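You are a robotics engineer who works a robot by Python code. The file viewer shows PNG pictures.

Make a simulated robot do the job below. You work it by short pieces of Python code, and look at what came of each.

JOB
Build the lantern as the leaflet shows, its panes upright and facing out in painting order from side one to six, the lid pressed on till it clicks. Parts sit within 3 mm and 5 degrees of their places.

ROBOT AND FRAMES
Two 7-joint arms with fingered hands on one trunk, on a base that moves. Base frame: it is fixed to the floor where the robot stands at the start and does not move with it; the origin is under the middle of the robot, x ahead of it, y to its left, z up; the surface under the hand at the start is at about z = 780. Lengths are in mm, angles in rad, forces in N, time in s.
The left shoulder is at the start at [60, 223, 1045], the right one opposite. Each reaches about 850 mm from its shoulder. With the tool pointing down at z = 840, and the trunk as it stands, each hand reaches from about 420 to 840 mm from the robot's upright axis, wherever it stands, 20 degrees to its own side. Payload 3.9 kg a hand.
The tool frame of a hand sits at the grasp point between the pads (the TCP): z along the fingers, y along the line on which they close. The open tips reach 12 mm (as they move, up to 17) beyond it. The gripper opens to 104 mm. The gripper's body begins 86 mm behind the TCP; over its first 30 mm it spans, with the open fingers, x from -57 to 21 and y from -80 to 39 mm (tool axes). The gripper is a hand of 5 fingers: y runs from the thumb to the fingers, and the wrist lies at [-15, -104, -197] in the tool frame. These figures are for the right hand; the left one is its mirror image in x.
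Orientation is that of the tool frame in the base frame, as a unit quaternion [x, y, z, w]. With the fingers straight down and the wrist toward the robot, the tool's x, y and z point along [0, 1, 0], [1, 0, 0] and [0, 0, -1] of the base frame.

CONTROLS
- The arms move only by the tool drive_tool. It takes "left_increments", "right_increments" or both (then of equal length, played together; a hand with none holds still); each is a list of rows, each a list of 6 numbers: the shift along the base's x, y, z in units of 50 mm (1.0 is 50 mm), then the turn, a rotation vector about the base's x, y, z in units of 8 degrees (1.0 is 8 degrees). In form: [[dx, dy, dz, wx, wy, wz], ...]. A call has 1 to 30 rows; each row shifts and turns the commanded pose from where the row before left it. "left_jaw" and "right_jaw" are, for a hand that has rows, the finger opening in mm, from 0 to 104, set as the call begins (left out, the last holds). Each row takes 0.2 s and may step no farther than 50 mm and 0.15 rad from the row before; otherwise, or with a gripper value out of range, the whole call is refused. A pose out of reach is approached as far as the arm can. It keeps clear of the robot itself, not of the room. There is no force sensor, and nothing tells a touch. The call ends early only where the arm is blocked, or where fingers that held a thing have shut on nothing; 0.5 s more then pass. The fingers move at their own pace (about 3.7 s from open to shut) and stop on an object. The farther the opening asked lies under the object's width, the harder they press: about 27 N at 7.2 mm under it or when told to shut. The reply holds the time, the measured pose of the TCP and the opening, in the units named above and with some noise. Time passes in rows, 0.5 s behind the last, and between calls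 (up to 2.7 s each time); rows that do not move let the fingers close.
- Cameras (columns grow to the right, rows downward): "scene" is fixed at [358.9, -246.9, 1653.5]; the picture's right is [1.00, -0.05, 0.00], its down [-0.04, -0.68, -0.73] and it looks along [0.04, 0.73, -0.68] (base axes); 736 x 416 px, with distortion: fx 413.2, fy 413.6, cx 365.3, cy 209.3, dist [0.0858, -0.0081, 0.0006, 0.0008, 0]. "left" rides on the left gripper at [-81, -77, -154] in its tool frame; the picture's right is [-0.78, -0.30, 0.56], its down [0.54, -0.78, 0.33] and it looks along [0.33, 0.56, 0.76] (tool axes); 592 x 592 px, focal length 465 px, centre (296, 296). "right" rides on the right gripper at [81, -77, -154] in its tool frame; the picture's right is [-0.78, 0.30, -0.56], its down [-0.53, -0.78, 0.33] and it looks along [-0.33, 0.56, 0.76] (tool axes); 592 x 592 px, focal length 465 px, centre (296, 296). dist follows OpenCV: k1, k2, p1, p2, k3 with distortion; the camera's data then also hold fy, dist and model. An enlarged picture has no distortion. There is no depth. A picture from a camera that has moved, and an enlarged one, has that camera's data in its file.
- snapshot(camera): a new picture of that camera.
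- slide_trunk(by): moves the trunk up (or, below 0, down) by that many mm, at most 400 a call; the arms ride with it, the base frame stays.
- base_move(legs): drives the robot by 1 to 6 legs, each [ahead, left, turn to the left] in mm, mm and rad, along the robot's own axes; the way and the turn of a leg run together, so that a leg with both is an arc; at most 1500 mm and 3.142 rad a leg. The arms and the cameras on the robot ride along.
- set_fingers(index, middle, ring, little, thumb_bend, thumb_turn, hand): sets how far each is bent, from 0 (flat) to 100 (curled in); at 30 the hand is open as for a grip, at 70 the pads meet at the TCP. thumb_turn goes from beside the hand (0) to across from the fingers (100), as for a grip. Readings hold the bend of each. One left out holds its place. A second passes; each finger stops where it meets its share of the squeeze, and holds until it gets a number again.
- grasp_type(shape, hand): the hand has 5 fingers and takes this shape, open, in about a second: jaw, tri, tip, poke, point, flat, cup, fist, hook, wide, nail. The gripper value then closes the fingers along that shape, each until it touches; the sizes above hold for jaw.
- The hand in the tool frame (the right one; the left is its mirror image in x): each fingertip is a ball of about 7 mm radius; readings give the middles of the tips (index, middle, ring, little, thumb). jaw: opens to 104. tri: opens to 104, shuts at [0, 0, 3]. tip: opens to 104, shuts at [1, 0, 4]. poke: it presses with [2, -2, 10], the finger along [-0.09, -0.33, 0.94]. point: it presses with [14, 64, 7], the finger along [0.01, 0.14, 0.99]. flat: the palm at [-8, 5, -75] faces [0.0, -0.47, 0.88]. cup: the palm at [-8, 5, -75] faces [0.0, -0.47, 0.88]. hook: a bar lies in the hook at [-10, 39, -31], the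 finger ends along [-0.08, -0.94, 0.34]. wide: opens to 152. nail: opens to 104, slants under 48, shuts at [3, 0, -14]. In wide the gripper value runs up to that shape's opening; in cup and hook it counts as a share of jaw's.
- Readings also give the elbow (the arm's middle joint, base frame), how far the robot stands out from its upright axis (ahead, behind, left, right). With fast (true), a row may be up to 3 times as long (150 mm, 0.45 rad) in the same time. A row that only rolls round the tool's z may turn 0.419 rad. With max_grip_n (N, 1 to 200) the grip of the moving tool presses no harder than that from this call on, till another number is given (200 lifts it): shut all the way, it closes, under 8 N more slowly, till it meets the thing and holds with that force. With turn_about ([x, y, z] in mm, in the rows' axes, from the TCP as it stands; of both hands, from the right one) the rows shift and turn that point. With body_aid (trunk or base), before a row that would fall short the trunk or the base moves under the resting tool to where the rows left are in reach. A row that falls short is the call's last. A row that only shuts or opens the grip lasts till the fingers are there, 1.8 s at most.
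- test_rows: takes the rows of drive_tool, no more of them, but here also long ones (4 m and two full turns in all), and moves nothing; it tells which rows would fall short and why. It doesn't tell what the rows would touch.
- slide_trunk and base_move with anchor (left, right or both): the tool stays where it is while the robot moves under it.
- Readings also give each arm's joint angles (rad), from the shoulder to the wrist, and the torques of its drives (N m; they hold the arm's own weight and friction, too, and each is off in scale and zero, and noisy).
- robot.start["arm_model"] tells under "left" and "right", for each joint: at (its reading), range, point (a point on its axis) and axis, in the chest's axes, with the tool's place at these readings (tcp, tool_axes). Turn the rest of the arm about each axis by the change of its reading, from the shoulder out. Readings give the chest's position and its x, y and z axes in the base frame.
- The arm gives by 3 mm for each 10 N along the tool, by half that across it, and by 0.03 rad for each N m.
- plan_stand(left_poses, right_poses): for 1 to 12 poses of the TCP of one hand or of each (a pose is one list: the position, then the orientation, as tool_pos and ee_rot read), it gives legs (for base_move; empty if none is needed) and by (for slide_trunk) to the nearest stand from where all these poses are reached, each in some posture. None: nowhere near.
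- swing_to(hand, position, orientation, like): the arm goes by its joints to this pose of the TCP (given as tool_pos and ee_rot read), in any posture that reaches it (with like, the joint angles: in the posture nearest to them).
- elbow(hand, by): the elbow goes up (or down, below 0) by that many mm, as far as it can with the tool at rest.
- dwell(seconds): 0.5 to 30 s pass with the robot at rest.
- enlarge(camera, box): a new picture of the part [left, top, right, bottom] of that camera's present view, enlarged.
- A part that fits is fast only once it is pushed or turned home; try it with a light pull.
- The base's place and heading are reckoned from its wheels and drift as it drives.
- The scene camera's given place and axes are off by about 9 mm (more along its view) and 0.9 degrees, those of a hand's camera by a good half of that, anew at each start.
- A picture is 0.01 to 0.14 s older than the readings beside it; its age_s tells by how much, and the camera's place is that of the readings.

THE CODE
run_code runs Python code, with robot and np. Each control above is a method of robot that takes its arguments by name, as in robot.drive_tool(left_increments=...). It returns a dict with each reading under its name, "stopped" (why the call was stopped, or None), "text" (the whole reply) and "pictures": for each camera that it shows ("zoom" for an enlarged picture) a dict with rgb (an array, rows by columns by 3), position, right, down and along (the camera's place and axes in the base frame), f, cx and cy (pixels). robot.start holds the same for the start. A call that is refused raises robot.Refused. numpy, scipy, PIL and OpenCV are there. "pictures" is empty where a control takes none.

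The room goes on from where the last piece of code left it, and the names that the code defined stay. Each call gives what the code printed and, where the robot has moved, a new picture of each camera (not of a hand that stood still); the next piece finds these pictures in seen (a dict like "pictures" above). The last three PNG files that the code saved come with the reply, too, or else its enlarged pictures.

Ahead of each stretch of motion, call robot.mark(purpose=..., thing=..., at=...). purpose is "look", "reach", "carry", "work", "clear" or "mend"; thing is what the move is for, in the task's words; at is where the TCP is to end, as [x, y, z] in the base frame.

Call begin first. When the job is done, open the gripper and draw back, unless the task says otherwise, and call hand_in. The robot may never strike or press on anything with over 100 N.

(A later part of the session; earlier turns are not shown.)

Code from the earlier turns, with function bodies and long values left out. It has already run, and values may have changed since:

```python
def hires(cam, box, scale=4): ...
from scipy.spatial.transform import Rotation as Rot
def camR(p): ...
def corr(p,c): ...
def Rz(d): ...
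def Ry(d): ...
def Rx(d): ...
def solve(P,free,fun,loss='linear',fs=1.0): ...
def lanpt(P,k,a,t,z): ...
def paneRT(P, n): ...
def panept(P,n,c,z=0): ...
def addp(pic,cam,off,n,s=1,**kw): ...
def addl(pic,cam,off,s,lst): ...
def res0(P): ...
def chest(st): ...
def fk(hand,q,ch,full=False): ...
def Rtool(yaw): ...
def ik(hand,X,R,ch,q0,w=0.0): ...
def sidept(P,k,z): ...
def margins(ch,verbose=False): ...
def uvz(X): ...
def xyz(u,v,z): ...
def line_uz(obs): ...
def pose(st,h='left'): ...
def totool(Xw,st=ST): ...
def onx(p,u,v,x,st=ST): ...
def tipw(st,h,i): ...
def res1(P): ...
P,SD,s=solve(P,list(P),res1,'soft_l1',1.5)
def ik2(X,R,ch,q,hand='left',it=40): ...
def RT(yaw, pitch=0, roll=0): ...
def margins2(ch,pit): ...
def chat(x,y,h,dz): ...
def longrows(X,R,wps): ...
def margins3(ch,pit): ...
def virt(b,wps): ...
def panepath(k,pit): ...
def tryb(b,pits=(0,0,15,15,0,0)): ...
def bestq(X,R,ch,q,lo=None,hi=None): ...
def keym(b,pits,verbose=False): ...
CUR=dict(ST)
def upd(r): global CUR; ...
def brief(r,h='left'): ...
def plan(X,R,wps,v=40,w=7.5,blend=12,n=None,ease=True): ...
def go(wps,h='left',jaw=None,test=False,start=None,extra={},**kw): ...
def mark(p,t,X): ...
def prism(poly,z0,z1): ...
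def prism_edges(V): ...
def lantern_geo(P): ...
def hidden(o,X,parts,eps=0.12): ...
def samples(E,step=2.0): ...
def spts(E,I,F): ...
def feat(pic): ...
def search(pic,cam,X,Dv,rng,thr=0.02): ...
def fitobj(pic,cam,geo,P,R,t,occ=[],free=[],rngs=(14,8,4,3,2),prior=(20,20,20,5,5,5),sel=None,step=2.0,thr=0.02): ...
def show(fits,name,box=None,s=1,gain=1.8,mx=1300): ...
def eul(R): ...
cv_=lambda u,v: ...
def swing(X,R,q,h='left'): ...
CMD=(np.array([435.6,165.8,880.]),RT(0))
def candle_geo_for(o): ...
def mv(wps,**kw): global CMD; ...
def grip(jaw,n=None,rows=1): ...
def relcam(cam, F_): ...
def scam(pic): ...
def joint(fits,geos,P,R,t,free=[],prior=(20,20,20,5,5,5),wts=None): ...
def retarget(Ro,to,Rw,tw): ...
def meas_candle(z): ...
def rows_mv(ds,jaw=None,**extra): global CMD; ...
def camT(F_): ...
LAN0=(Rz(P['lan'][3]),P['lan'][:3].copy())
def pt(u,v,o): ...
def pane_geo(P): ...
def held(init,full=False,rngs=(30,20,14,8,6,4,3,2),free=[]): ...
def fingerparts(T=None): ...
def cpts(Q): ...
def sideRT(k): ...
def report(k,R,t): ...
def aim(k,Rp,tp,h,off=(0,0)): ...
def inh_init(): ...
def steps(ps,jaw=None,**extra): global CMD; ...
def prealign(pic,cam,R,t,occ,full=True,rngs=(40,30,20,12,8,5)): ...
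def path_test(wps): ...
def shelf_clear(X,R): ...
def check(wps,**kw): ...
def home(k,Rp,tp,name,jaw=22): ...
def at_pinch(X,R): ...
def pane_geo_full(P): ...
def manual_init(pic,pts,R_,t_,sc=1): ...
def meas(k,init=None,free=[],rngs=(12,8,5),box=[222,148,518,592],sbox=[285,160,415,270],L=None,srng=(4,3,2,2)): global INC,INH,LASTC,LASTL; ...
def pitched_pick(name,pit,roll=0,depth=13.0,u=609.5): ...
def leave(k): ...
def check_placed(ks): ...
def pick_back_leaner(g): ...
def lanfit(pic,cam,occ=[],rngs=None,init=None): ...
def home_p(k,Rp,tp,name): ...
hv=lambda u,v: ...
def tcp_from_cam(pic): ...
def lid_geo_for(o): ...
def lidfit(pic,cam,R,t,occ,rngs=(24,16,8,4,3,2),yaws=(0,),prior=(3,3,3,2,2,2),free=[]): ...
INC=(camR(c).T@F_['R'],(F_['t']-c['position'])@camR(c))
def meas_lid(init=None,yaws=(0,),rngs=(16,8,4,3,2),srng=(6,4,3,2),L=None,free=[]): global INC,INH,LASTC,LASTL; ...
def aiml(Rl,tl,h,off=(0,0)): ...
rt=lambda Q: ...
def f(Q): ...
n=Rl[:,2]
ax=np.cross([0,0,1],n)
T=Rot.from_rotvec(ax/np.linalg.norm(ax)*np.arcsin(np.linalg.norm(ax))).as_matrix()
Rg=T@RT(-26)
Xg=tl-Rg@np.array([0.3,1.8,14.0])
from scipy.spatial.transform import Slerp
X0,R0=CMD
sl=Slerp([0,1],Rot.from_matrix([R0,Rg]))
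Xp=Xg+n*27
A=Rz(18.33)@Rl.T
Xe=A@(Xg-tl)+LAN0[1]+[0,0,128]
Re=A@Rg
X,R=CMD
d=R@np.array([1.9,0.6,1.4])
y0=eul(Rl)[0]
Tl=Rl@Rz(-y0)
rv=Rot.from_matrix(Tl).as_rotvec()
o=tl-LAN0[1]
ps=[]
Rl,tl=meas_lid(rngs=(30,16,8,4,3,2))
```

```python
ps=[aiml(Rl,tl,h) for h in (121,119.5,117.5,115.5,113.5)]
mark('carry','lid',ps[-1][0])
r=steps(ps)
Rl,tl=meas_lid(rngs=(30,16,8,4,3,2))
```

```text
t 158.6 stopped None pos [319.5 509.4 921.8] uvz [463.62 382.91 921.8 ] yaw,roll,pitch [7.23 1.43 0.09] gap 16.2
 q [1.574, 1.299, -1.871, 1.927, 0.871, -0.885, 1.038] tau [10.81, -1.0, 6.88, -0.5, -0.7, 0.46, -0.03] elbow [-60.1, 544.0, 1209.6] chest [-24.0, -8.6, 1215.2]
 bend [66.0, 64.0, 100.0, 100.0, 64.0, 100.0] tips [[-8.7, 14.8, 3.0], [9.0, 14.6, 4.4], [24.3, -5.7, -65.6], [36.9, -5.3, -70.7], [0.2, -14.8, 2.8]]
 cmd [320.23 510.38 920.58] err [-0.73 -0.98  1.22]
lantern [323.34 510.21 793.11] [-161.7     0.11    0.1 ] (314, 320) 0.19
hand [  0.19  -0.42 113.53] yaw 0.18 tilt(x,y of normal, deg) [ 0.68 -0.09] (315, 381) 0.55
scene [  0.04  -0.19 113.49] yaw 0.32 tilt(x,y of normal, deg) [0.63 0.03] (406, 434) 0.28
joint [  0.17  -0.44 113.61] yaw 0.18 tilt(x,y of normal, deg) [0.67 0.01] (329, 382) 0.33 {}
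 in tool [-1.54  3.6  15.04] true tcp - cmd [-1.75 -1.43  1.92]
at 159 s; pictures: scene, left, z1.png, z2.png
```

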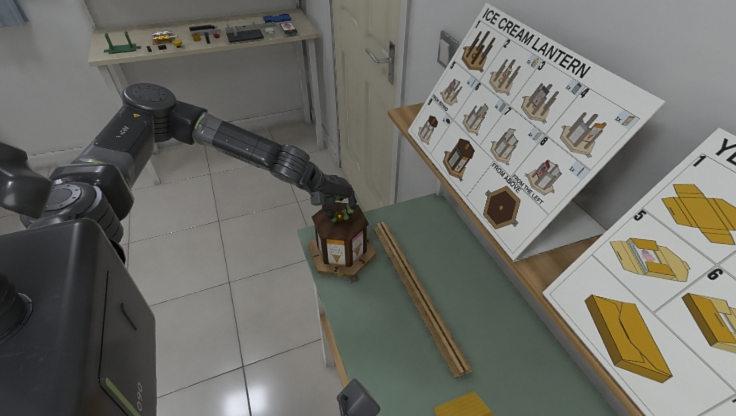

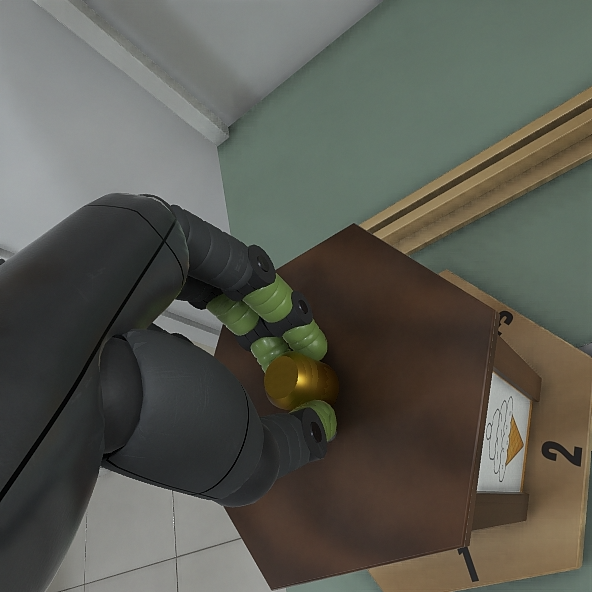

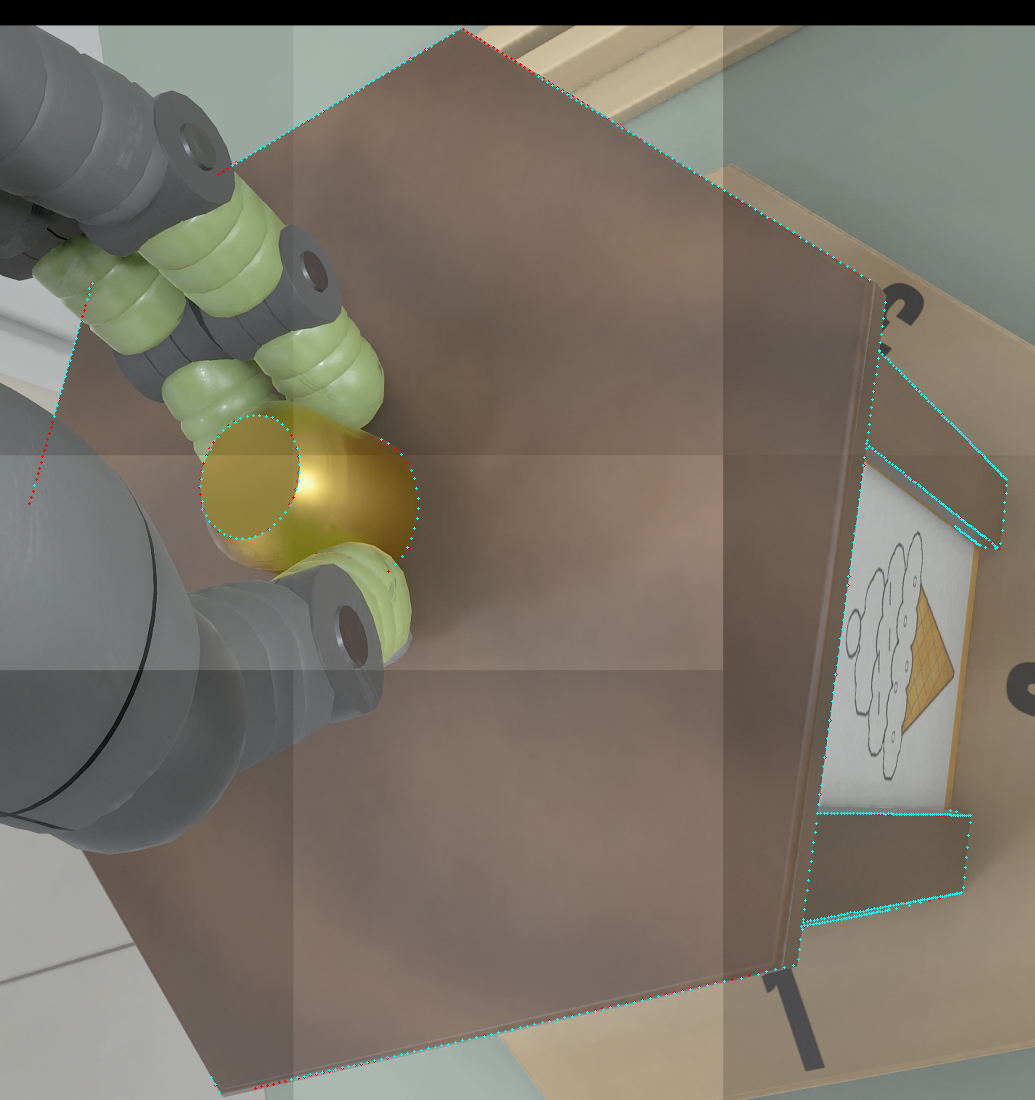

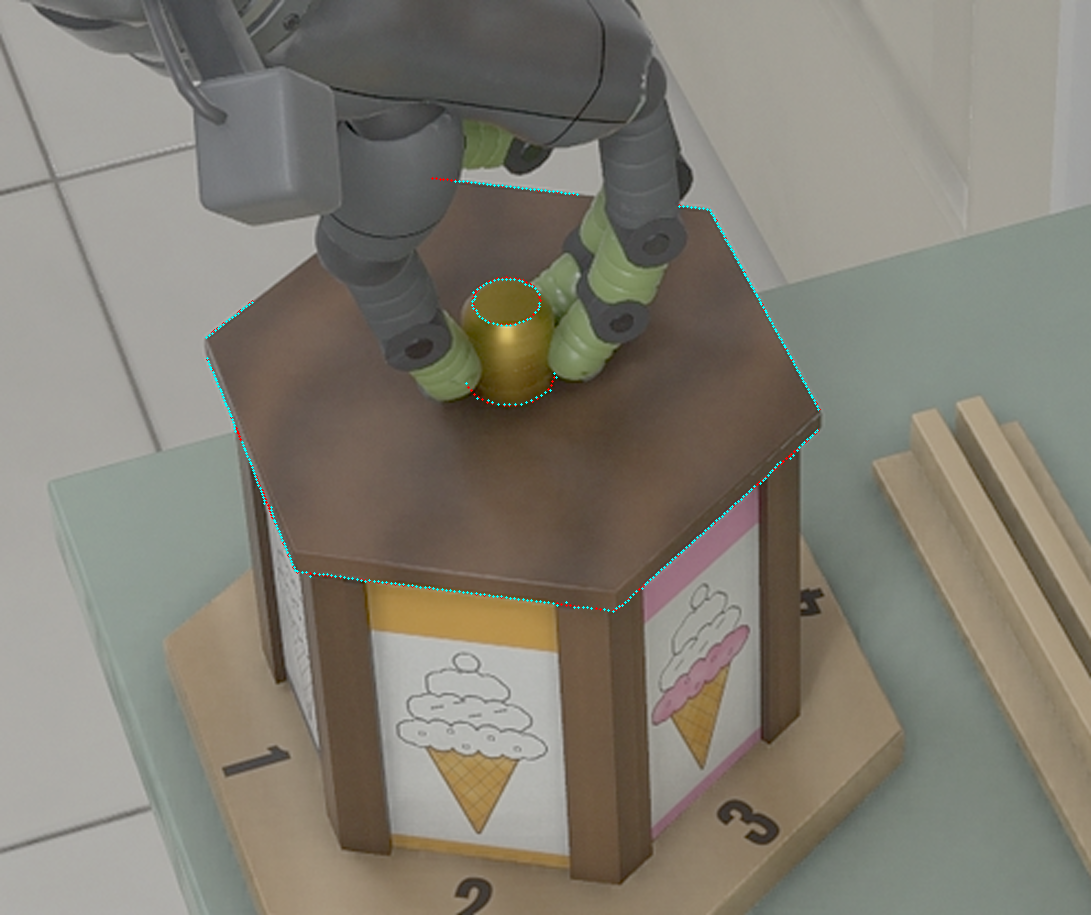

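```python
FREE=dict(CUR);FREECMD=CMD;FREEL=(Rl.copy(),tl.copy());INC0=INC
Xn,Rn=aiml(Rl,tl,113.6)
hp=lambda h:(Xn+[0,0,h-113.6],Rn)
def jac(st):
    m=robot.start['arm_model']['left'];q=np.array(st['left_joint angles']);C=np.array(st['chest axes']).T
    R=np.eye(3);t=np.zeros(3);ax=[];pt=[]
    for i in range(7):
        a=R@np.array(m['axis'][i]);p=R@np.array(m['point'][i])+t
        ax.append(a);pt.append(p)
        Q=Rot.from_rotvec(a/np.linalg.norm(a)*(q[i]-m['at'][i])).as_matrix()
        R,t=Q@R,Q@(t-p)+p
    X=R@np.array(m['tcp'])+t
    return C@np.array([np.cross(a,X-p) for a,p in zip(ax,pt)]).T/1000, C@X+st['chest position']
def force(st,ref):
    J,X=jac(st);d=np.array(st['left_joint torques'])-ref['left_joint torques']
    return np.linalg.lstsq(J.T,d,rcond=None)[0]
print(jac(CUR))
ps=[hp(h) for h in (112.5,111,109.5,107.5,105.5,104)]
mark('work','lid',ps[-1][0])
r=steps(ps)
print('force',force(CUR,FREE))
Rl,tl=meas_lid(rngs=(30,16,8,4,3,2));print('slip in cam',INC[1]-INC0[1])
```

```text
(array([[ 0.28, -0.29,  0.29, -0.03, -0.07,  0.17,  0.03],
       [ 0.1 ,  0.38,  0.02, -0.45, -0.15, -0.13, -0.03],
       [ 0.45,  0.  ,  0.4 ,  0.02, -0.06,  0.06,  0.01]]), array([319.28, 507.06, 922.24]))
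t 160.1 stopped None pos [320.3 510.8 917.6] uvz [464.82 383.99 917.6 ] yaw,roll,pitch [ 7.33  1.1  -0.67] gap 17.3
 q [1.553, 1.3, -1.871, 1.922, 0.84, -0.859, 1.059] tau [7.75, -1.69, 3.73, -0.61, -0.24, 0.24, 0.05] elbow [-60.4, 544.4, 1206.9] chest [-24.7, -9.3, 1215.8]
 bend [66.0, 65.0, 100.0, 100.0, 63.0, 100.0] tips [[-8.0, 12.7, 2.5], [9.2, 14.0, 3.3], [24.3, -5.7, -65.6], [36.9, -5.3, -70.7], [-0.7, -16.4, 1.7]]
 cmd [319.91 510.82 910.95] err [ 0.39 -0.02  6.65]
force [ 1.65 -0.23 -8.33]
lantern [322.6  510.26 793.19] [-161.54    0.06    0.04] (395, 404) 0.19
hand [ -0.14   0.19 109.82] yaw 0.18 tilt(x,y of normal, deg) [0.02 0.03] (325, 383) 0.55
scene [ -0.33   0.36 109.78] yaw 0.31 tilt(x,y of normal, deg) [-0.05  0.16] (414, 434) 0.26
joint [ -0.18   0.17 109.88] yaw 0.19 tilt(x,y of normal, deg) [-0.01  0.12] (325, 383) 0.33 {}
 in tool [-1.44  1.49 14.53] true tcp - cmd [-0.07 -0.42  7.26]
slip in cam [-0.62  0.03 -1.01]
at 160 s; pictures: scene, left, z1.png, z2.png
```

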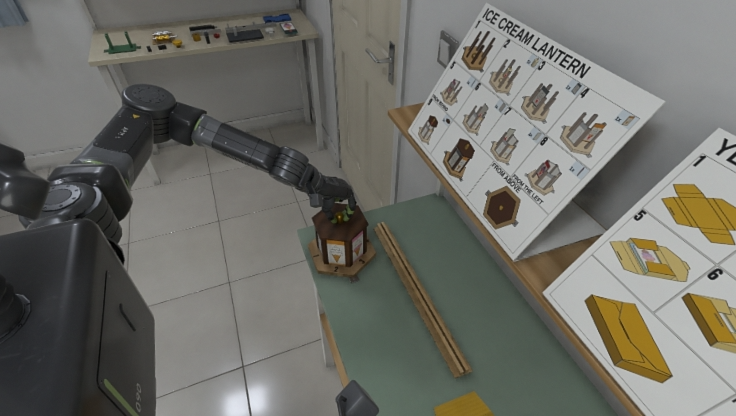

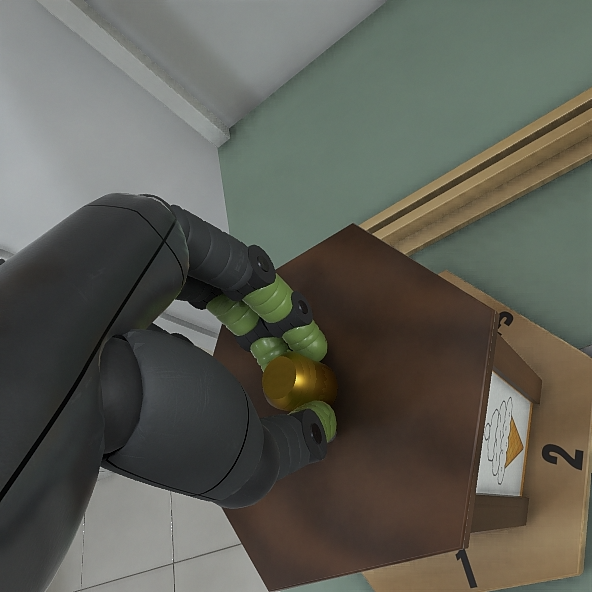

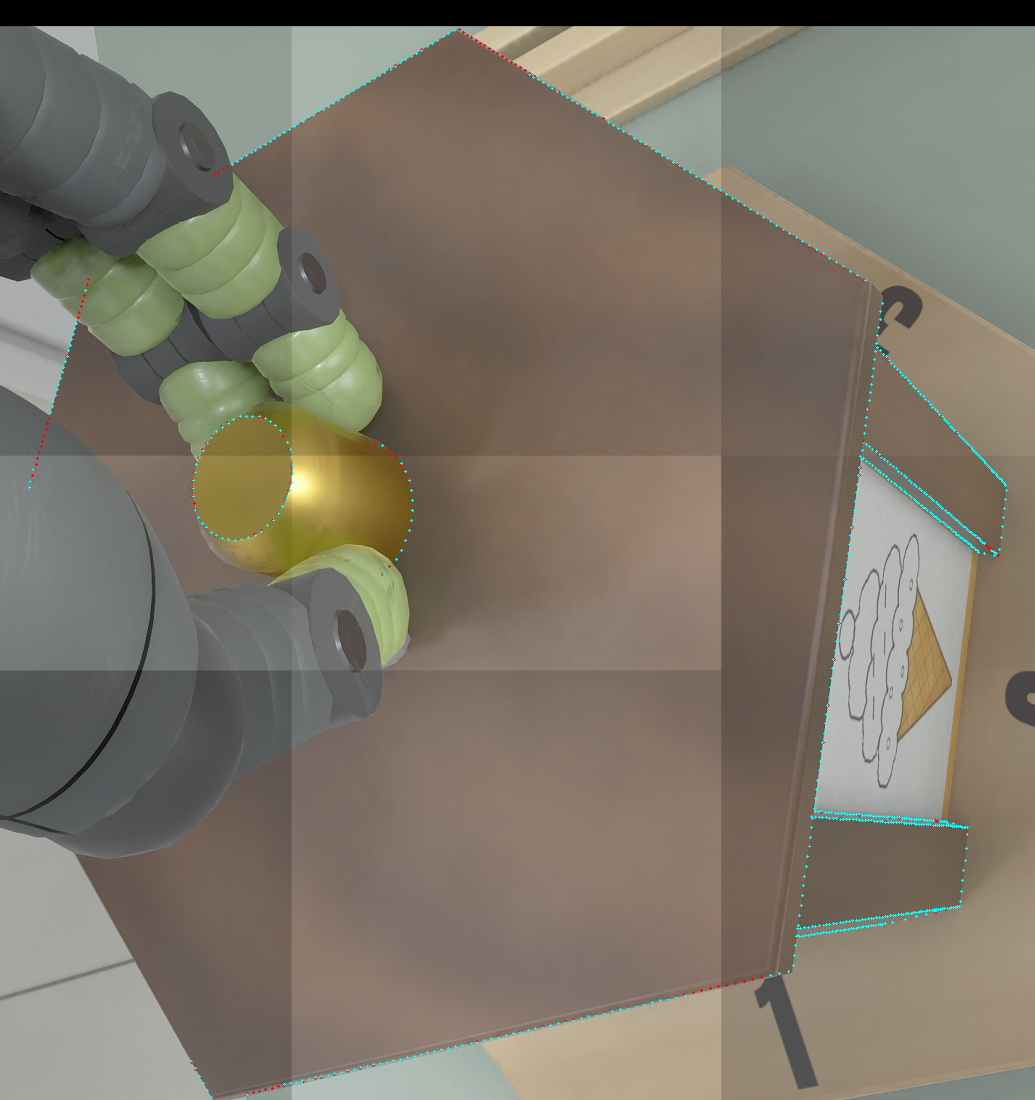

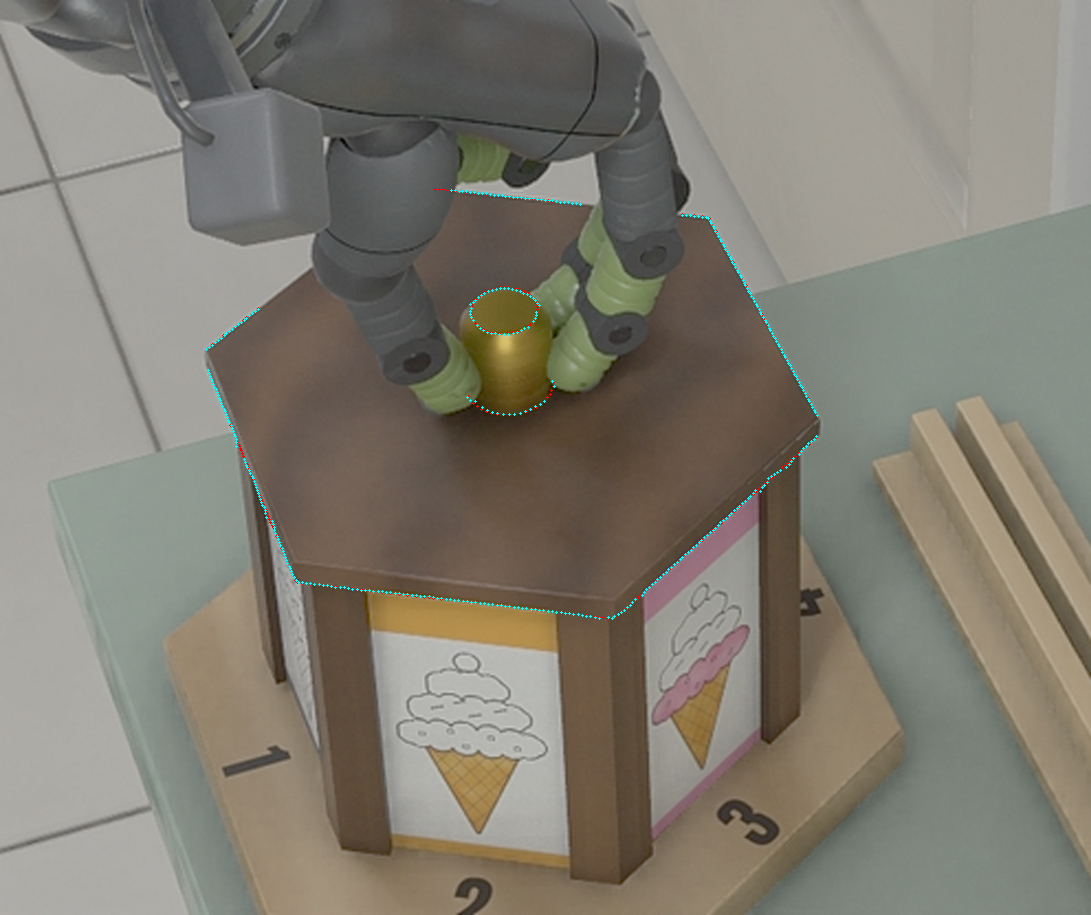

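```python
ps=[hp(h) for h in (102,100,98,97)]
mark('work','lid',ps[-1][0])
r=steps(ps)
print('force',force(CUR,FREE))
Rl,tl=meas_lid(init=(Rl,tl),rngs=(30,16,8,4,3,2));print('slip in cam',INC[1]-INC0[1])
print({k:(np.round(v,2) if not isinstance(v,dict) else v) for k,v in P.items()})
```

```text
t 161.2 stopped None pos [319.9 509.9 914.7] uvz [464.16 383.26 914.7 ] yaw,roll,pitch [ 7.23  1.02 -0.98] gap 18.1
 q [1.546, 1.3, -1.869, 1.92, 0.831, -0.852, 1.065] tau [3.49, -2.07, 0.69, -0.36, 0.43, -0.1, -0.01] elbow [-63.3, 544.7, 1204.3] chest [-26.3, -9.5, 1215.5]
 bend [66.0, 65.0, 100.0, 100.0, 63.0, 100.0] tips [[-8.0, 12.7, 2.5], [9.2, 14.0, 3.3], [24.3, -5.7, -65.6], [36.9, -5.3, -70.7], [0.8, -16.4, 1.8]]
 cmd [319.91 510.82 903.95] err [-0.01 -0.92 10.75]
force [  1.67  -1.17 -16.79]
lantern [323.8  511.12 794.05] [-161.67    0.08    0.12] (285, 292) 0.16
hand [  0.01  -0.   108.81] yaw 0.18 tilt(x,y of normal, deg) [-0.08 -0.17] (313, 377) 0.56
scene [ -0.15   0.18 108.72] yaw 0.29 tilt(x,y of normal, deg) [-0.1   0.08] (410, 429) 0.28
joint [ -0.01  -0.02 108.84] yaw 0.17 tilt(x,y of normal, deg) [-0.12 -0.03] (327, 377) 0.35 {}
 in tool [-0.57  3.7  11.87] true tcp - cmd [-1.57 -2.32 10.51]
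slip in cam [-1.   -0.09 -1.26]
{'cl': array([ 1.2 , -0.12,  6.73,  0.21, -0.44, -0.14]), 'cr': array([-0.99,  0.92, -6.71,  0.03,  0.1 , -0.47]), 'cs': array([ -2.64,  -6.18, -13.86,  -0.59,  -0.42,  -0.26]), 'lan': array([322.  , 509.9 , 793.8 , 198.33]), 'ao2': np.float64(61.6), 'ao1': np.float64(58.52), 'ai2': np.float64(53.63), 'ai1': np.float64(50.52), 'g': np.float64(23.0), 'Rb': np.float64(98.4), 'H': np.float64(102.07), 'W': np.float64(53.9), 'T': np.float64(3.97), 'zt': np.float64(885.13), 'orange': array([452.34, 563.79, 198.33,  -2.65]), 'red': array([477.2 , 488.97, 198.7 ,  -2.1 ]), 'purple': array([502.07, 414.05, 197.95,  -1.48]), 'grey': array([526.74, 339.25, 198.41,  -2.94]), 'brown': array([551.57, 264.37, 198.67,  -2.14]), 'pink': array([567.39, 186.63, 198.22,   3.15]), 's': np.float64(27.48), 'Hl': np.float64(100.86), 'Ro': np.float64(23.01), 'Ri': np.float64(19.59), 'Hr': np.float64(6.95), 'Hb': np.float64(12.0), 'Hp': np.float64(99.45), 'Rc': np.float64(19.07), 'Hc': np.float64(45.21), 'cc': np.float64(1.5), 'Wd': np.float64(53.65), 'Td': np.float64(4.0), 'wi': np.float64(23.0), 'zi1': np.float64(18.6), 'zi2': np.float64(94.5), 'md': np.float64(0.05), 'wl': np.float64(23.47), 'wr': np.float64(23.0), 'Rl': np.float64(75.83), 'Tl': np.float64(6.57), 'Rk': np.float64(10.8), 'Hk': np.float64(24.6), 'Rk2': np.float64(8.04)}
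at 161 s; pictures: scene, z1.png, z2.png
```

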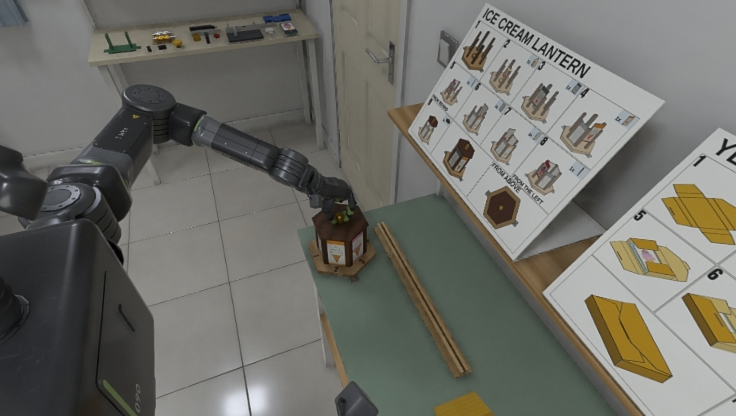

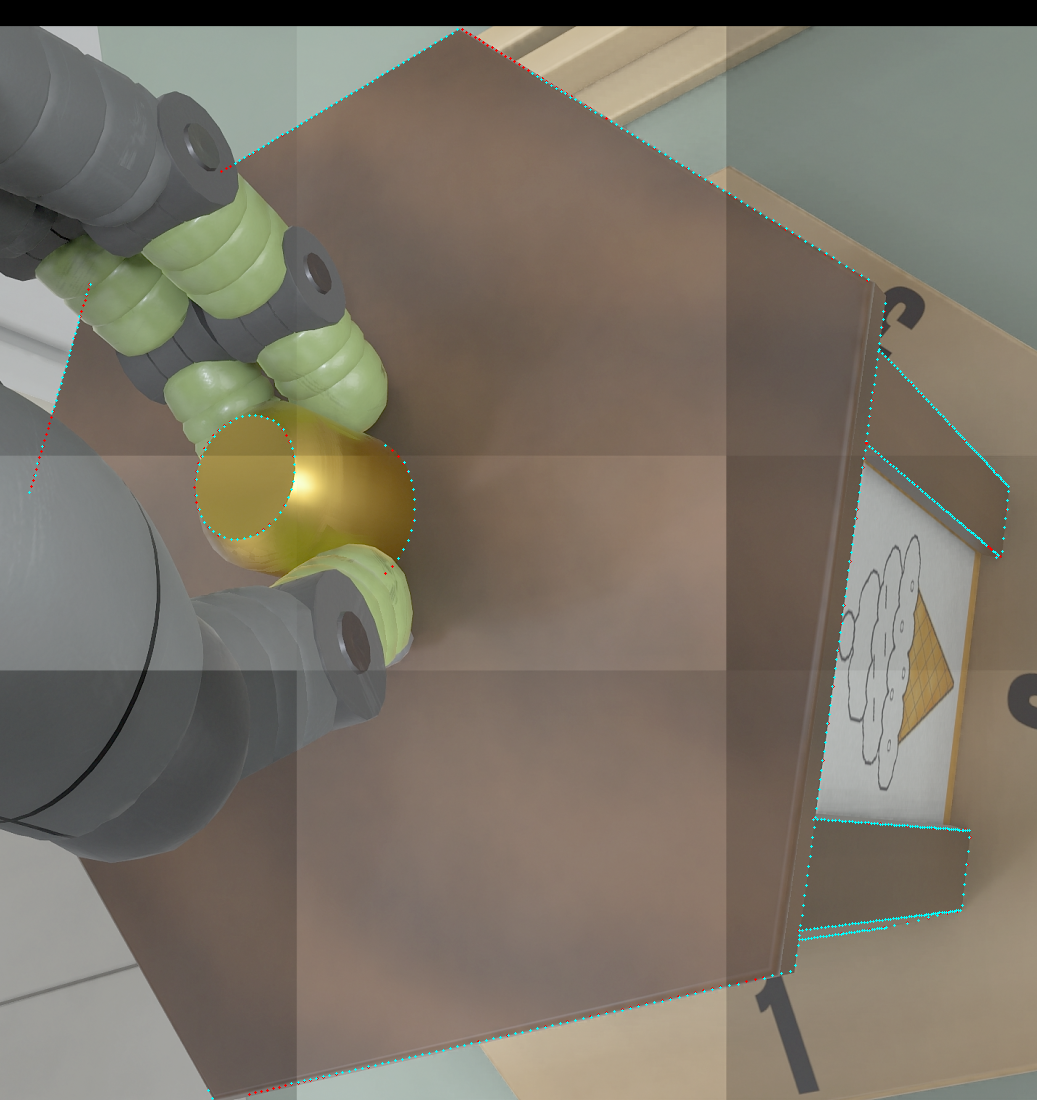

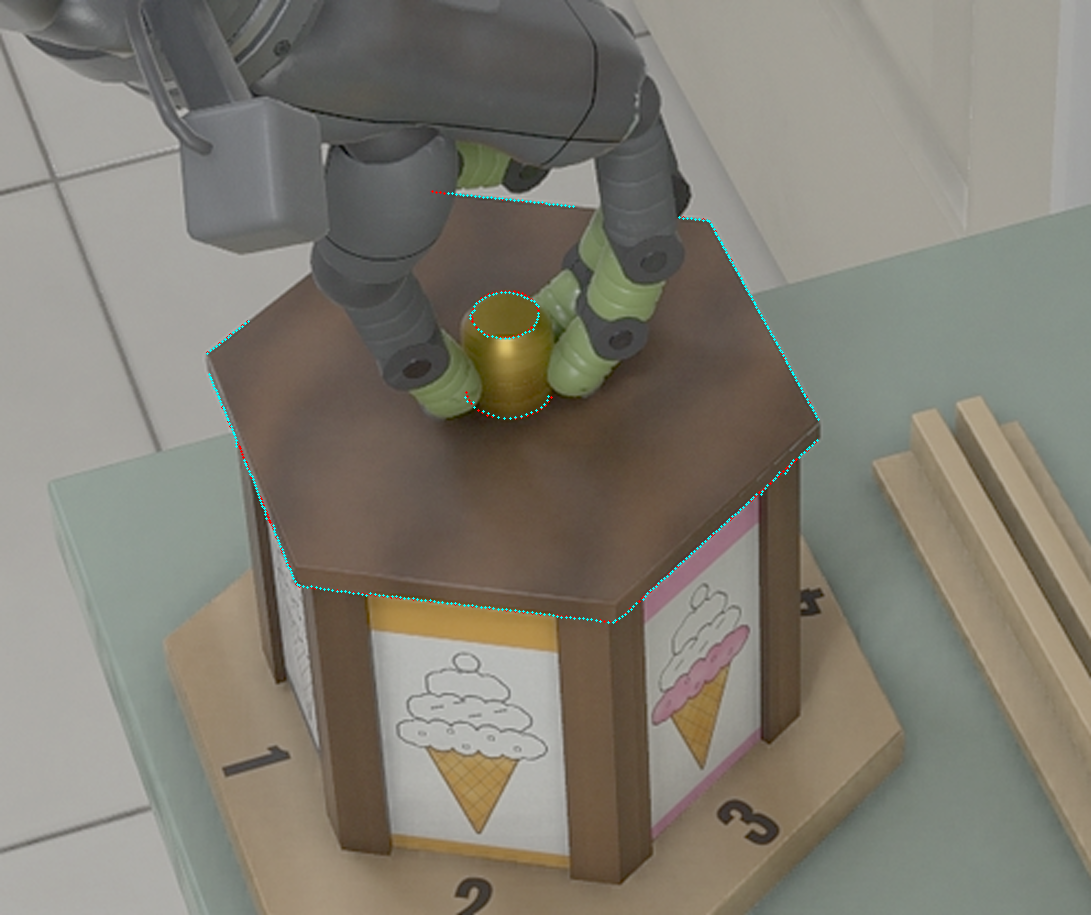

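```python
ps=[hp(h) for h in (95,93,92)]
mark('work','lid',ps[-1][0])
r=steps(ps)
print('force',force(CUR,FREE))
Rl,tl=meas_lid(init=(Rl,tl),rngs=(30,16,8,4,3,2));print('slip in cam',INC[1]-INC0[1])
```

```text
t 161.9 stopped None pos [319.8 509.7 914.6] uvz [464.  383.1 914.6] yaw,roll,pitch [ 7.23  1.02 -0.98] gap 17.8
 q [1.543, 1.295, -1.868, 1.913, 0.834, -0.85, 1.063] tau [0.53, -3.32, -1.65, -0.21, 0.86, 0.07, -0.04] elbow [-60.2, 546.0, 1206.0] chest [-25.7, -11.0, 1215.2]
 bend [66.0, 65.0, 100.0, 100.0, 63.0, 100.0] tips [[-9.4, 13.0, 3.4], [9.2, 14.0, 3.3], [24.3, -5.7, -65.6], [36.9, -5.3, -70.7], [1.2, -14.3, 2.4]]
 cmd [319.91 510.82 898.95] err [-0.11 -1.12 15.65]
force [  4.61  -1.97 -24.84]
lantern [323.76 511.06 794.08] [-161.67    0.06    0.12] (288, 292) 0.19
hand [  0.02   0.01 108.74] yaw 0.17 tilt(x,y of normal, deg) [0.01 0.05] (304, 375) 0.56
scene [ -0.12   0.17 108.71] yaw 0.3 tilt(x,y of normal, deg) [-0.03  0.16] (406, 423) 0.27
joint [  0.02   0.01 108.74] yaw 0.19 tilt(x,y of normal, deg) [-0.   0.1] (322, 375) 0.34 {}
 in tool [-0.46  3.9  11.84] true tcp - cmd [-1.68 -2.47 15.37]
slip in cam [-1.21 -0.17 -1.14]
at 162 s; pictures: scene, z1.png, z2.png
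```

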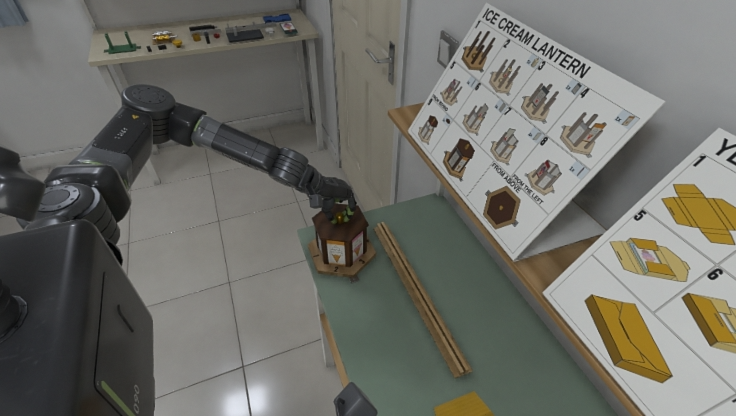

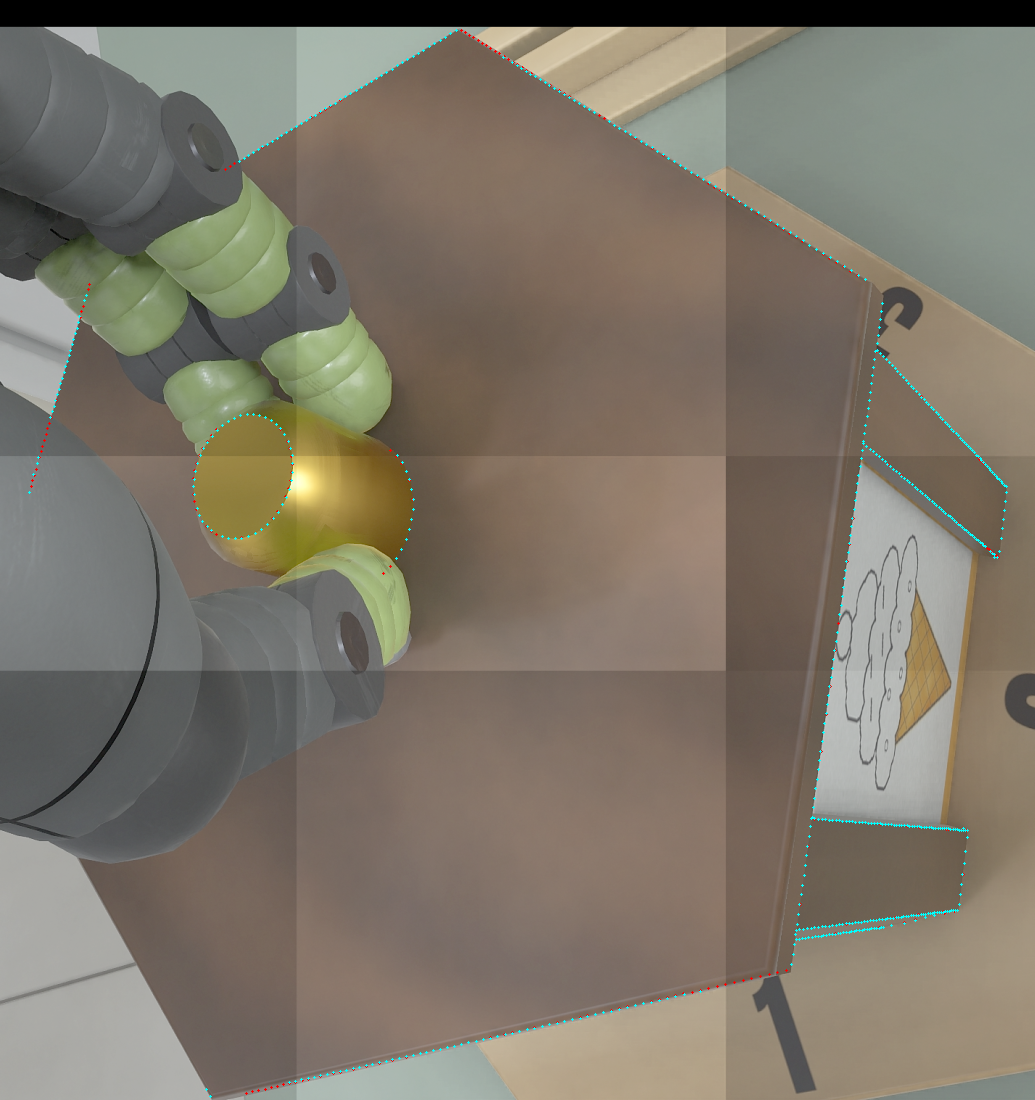

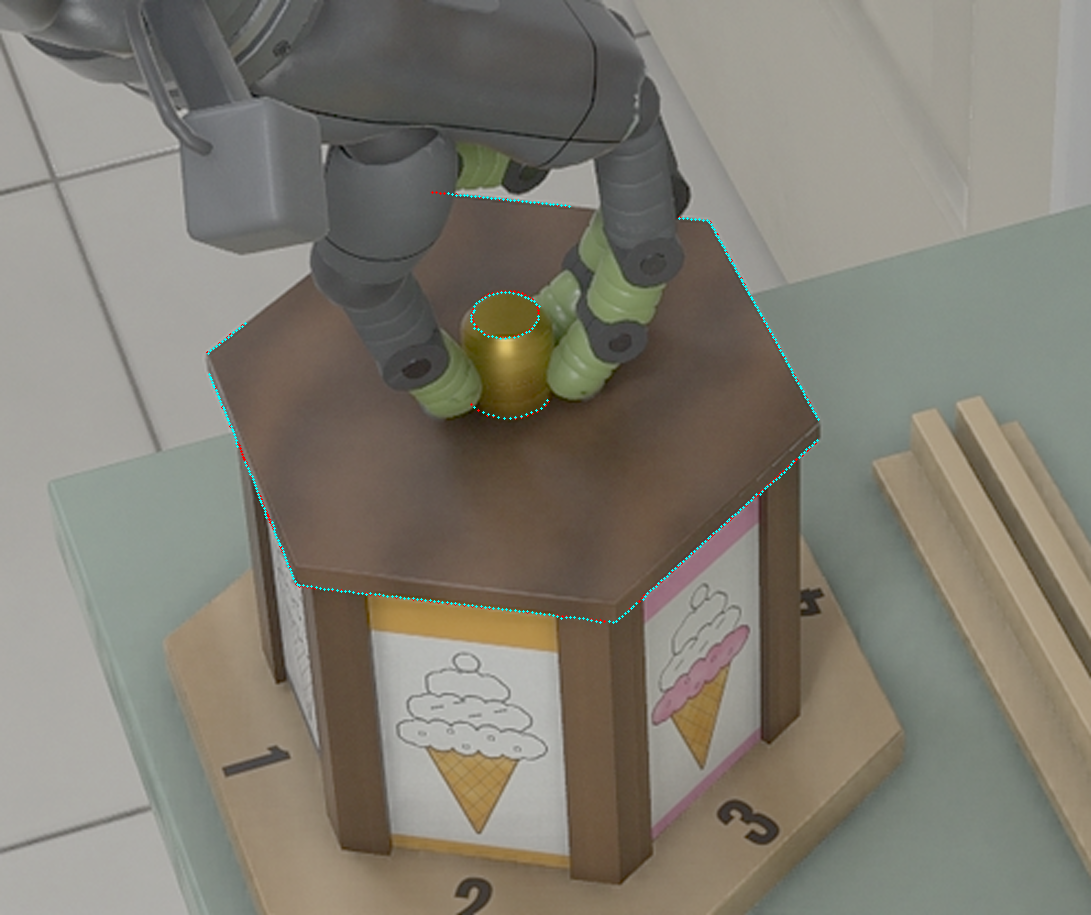

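```python
ps=[hp(h) for h in (96,102,107,109.5,111)]
mark('work','lid',ps[-1][0])
r=steps(ps)
print('force',force(CUR,FREE))
Rl,tl=meas_lid(init=(Rl,tl),rngs=(30,16,8,4,3,2));print('slip in cam',INC[1]-INC0[1])
```

```text
t 163.2 stopped None pos [320.  510.4 915.3] uvz [464.41 383.7  915.3 ] yaw,roll,pitch [ 7.07  1.17 -0.35] gap 15.5
 q [1.548, 1.306, -1.857, 1.927, 0.85, -0.869, 1.047] tau [13.2, -0.89, 8.06, -0.84, -0.88, 0.42, 0.01] elbow [-61.5, 543.6, 1207.8] chest [-23.7, -7.7, 1214.9]
 bend [65.0, 64.0, 100.0, 100.0, 64.0, 100.0] tips [[-9.4, 13.0, 3.4], [7.4, 15.1, 3.9], [24.3, -5.7, -65.6], [36.9, -5.3, -70.7], [-0.1, -14.8, 3.1]]
 cmd [319.91 510.82 917.95] err [ 0.09 -0.42 -2.65]
force [0.17 0.77 3.98]
lantern [323.94 511.47 794.51] [-161.68    0.13    0.08] (283, 289) 0.15
hand [  0.02   0.   108.71] yaw 0.17 tilt(x,y of normal, deg) [0.01 0.06] (321, 374) 0.57
scene [ -0.13   0.15 108.74] yaw 0.29 tilt(x,y of normal, deg) [-0.04  0.16] (405, 425) 0.26
joint [ -0.01  -0.02 108.78] yaw 0.17 tilt(x,y of normal, deg) [-0.    0.14] (326, 374) 0.32 {}
 in tool [-0.81  3.7  12.02] true tcp - cmd [-1.53 -2.05 -3.35]
slip in cam [ 0.29 -0.25  0.11]
at 163 s; pictures: scene, z1.png, z2.png
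```

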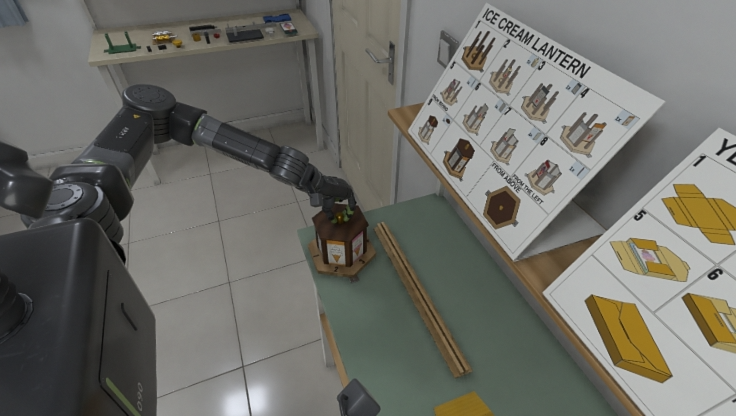

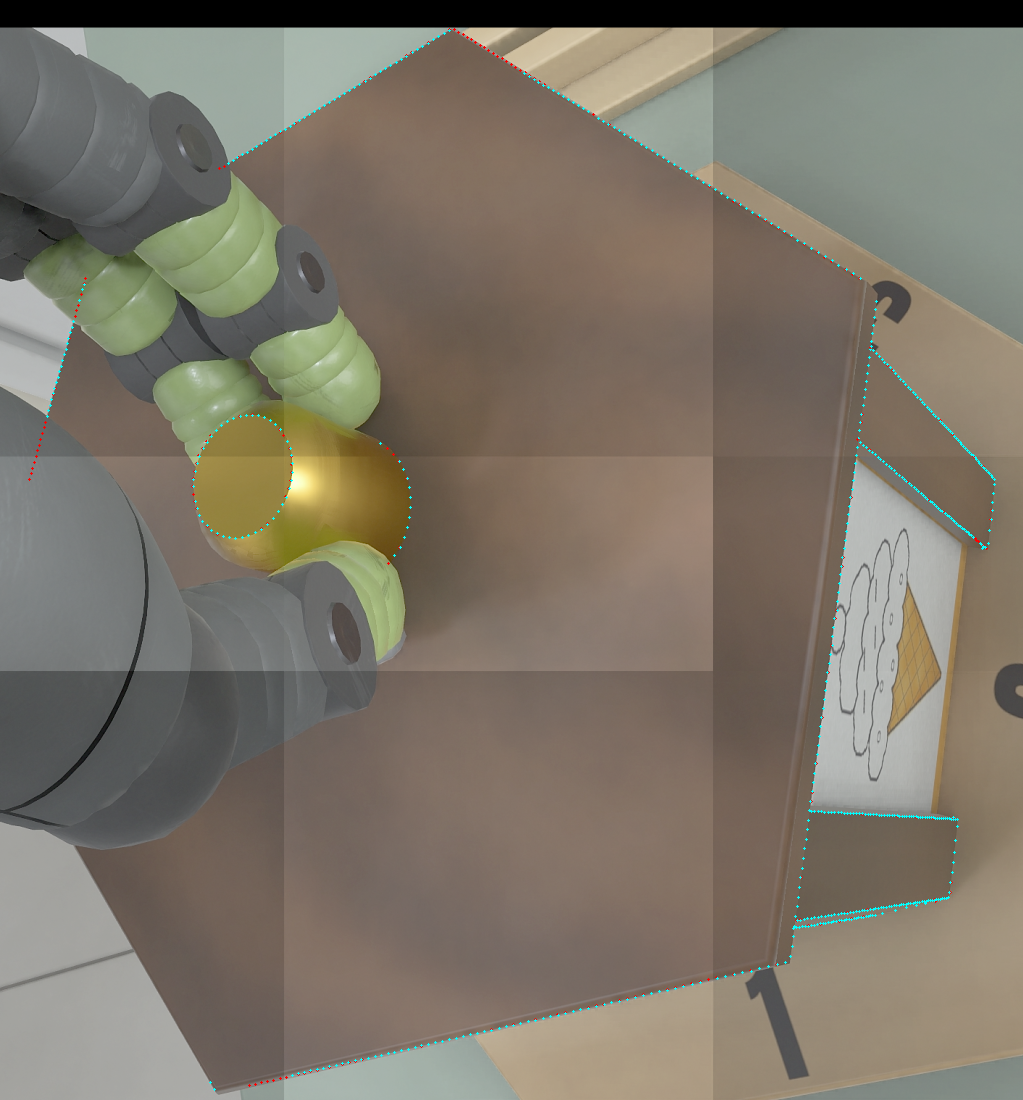

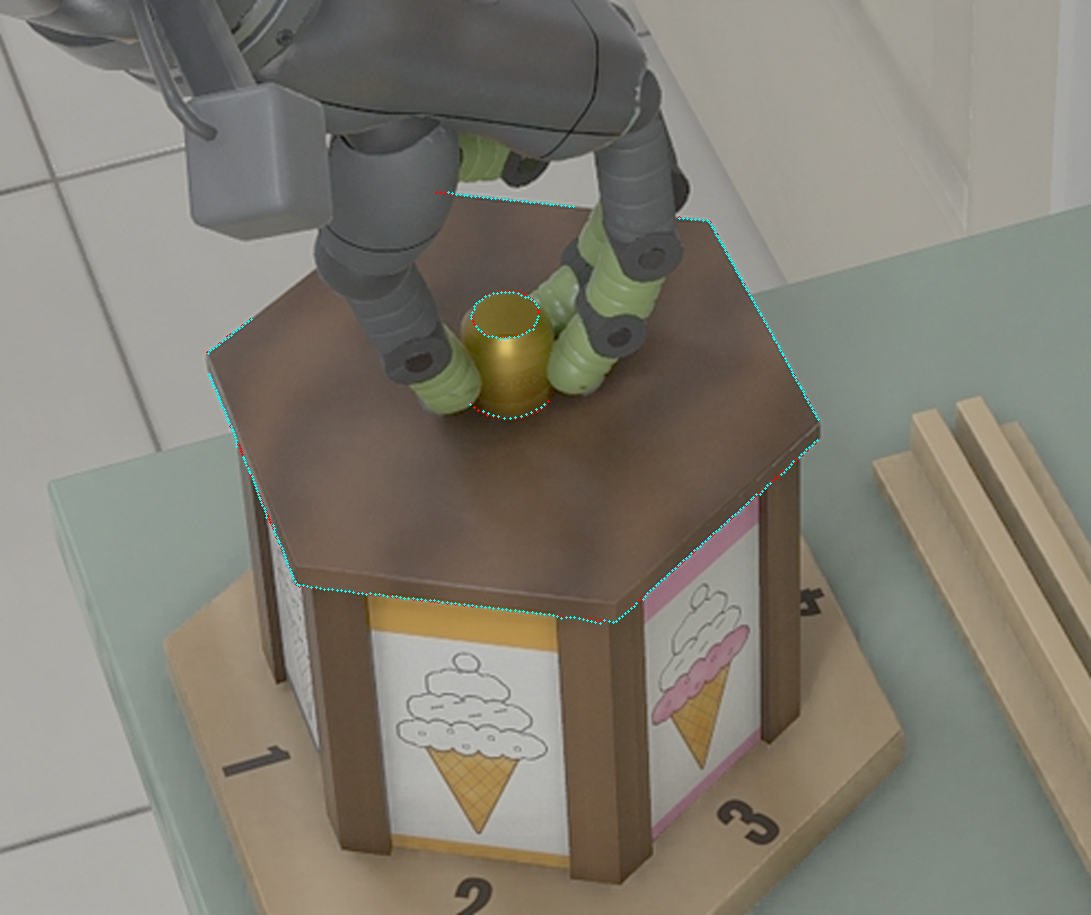

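```python
ps=[hp(h) for h in (112.5,)]
mark('work','lid',ps[-1][0])
r=steps(ps)
print('force',force(CUR,FREE))
Rl,tl=meas_lid(init=(Rl,tl),rngs=(30,16,8,4,3,2));print('slip in cam',INC[1]-INC0[1])
```

```text
t 163.9 stopped None pos [319.6 510.8 917.6] uvz [464.16 384.21 917.6 ] yaw,roll,pitch [ 7.23  1.07 -0.41] gap 15.0
 q [1.55, 1.306, -1.855, 1.929, 0.852, -0.869, 1.045] tau [14.17, 0.58, 9.46, -0.54, -1.35, 0.54, 0.08] elbow [-61.5, 543.6, 1207.8] chest [-23.7, -7.6, 1215.0]
 bend [65.0, 64.0, 100.0, 100.0, 64.0, 100.0] tips [[-8.3, 14.1, 3.3], [9.0, 13.6, 3.5], [24.3, -5.7, -65.6], [36.9, -5.3, -70.7], [-0.1, -14.8, 3.1]]
 cmd [319.91 510.82 919.45] err [-0.31 -0.02 -1.85]
force [-3.63  0.88  9.38]
lantern [322.06 511.51 794.07] [-161.57    0.08    0.12] (283, 289) 0.18
hand [  0.05   0.01 108.67] yaw 0.17 tilt(x,y of normal, deg) [0.03 0.04] (326, 379) 0.53
scene [ -0.12   0.19 108.71] yaw 0.31 tilt(x,y of normal, deg) [-0.04  0.16] (413, 432) 0.25
joint [  0.    -0.01 108.76] yaw 0.17 tilt(x,y of normal, deg) [0.01 0.14] (332, 379) 0.33 {}
 in tool [-0.46  2.29 14.78] true tcp - cmd [-0.12 -1.82 -2.11]
slip in cam [0.97 0.17 0.79]
at 164 s; pictures: scene, z1.png, z2.png
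```

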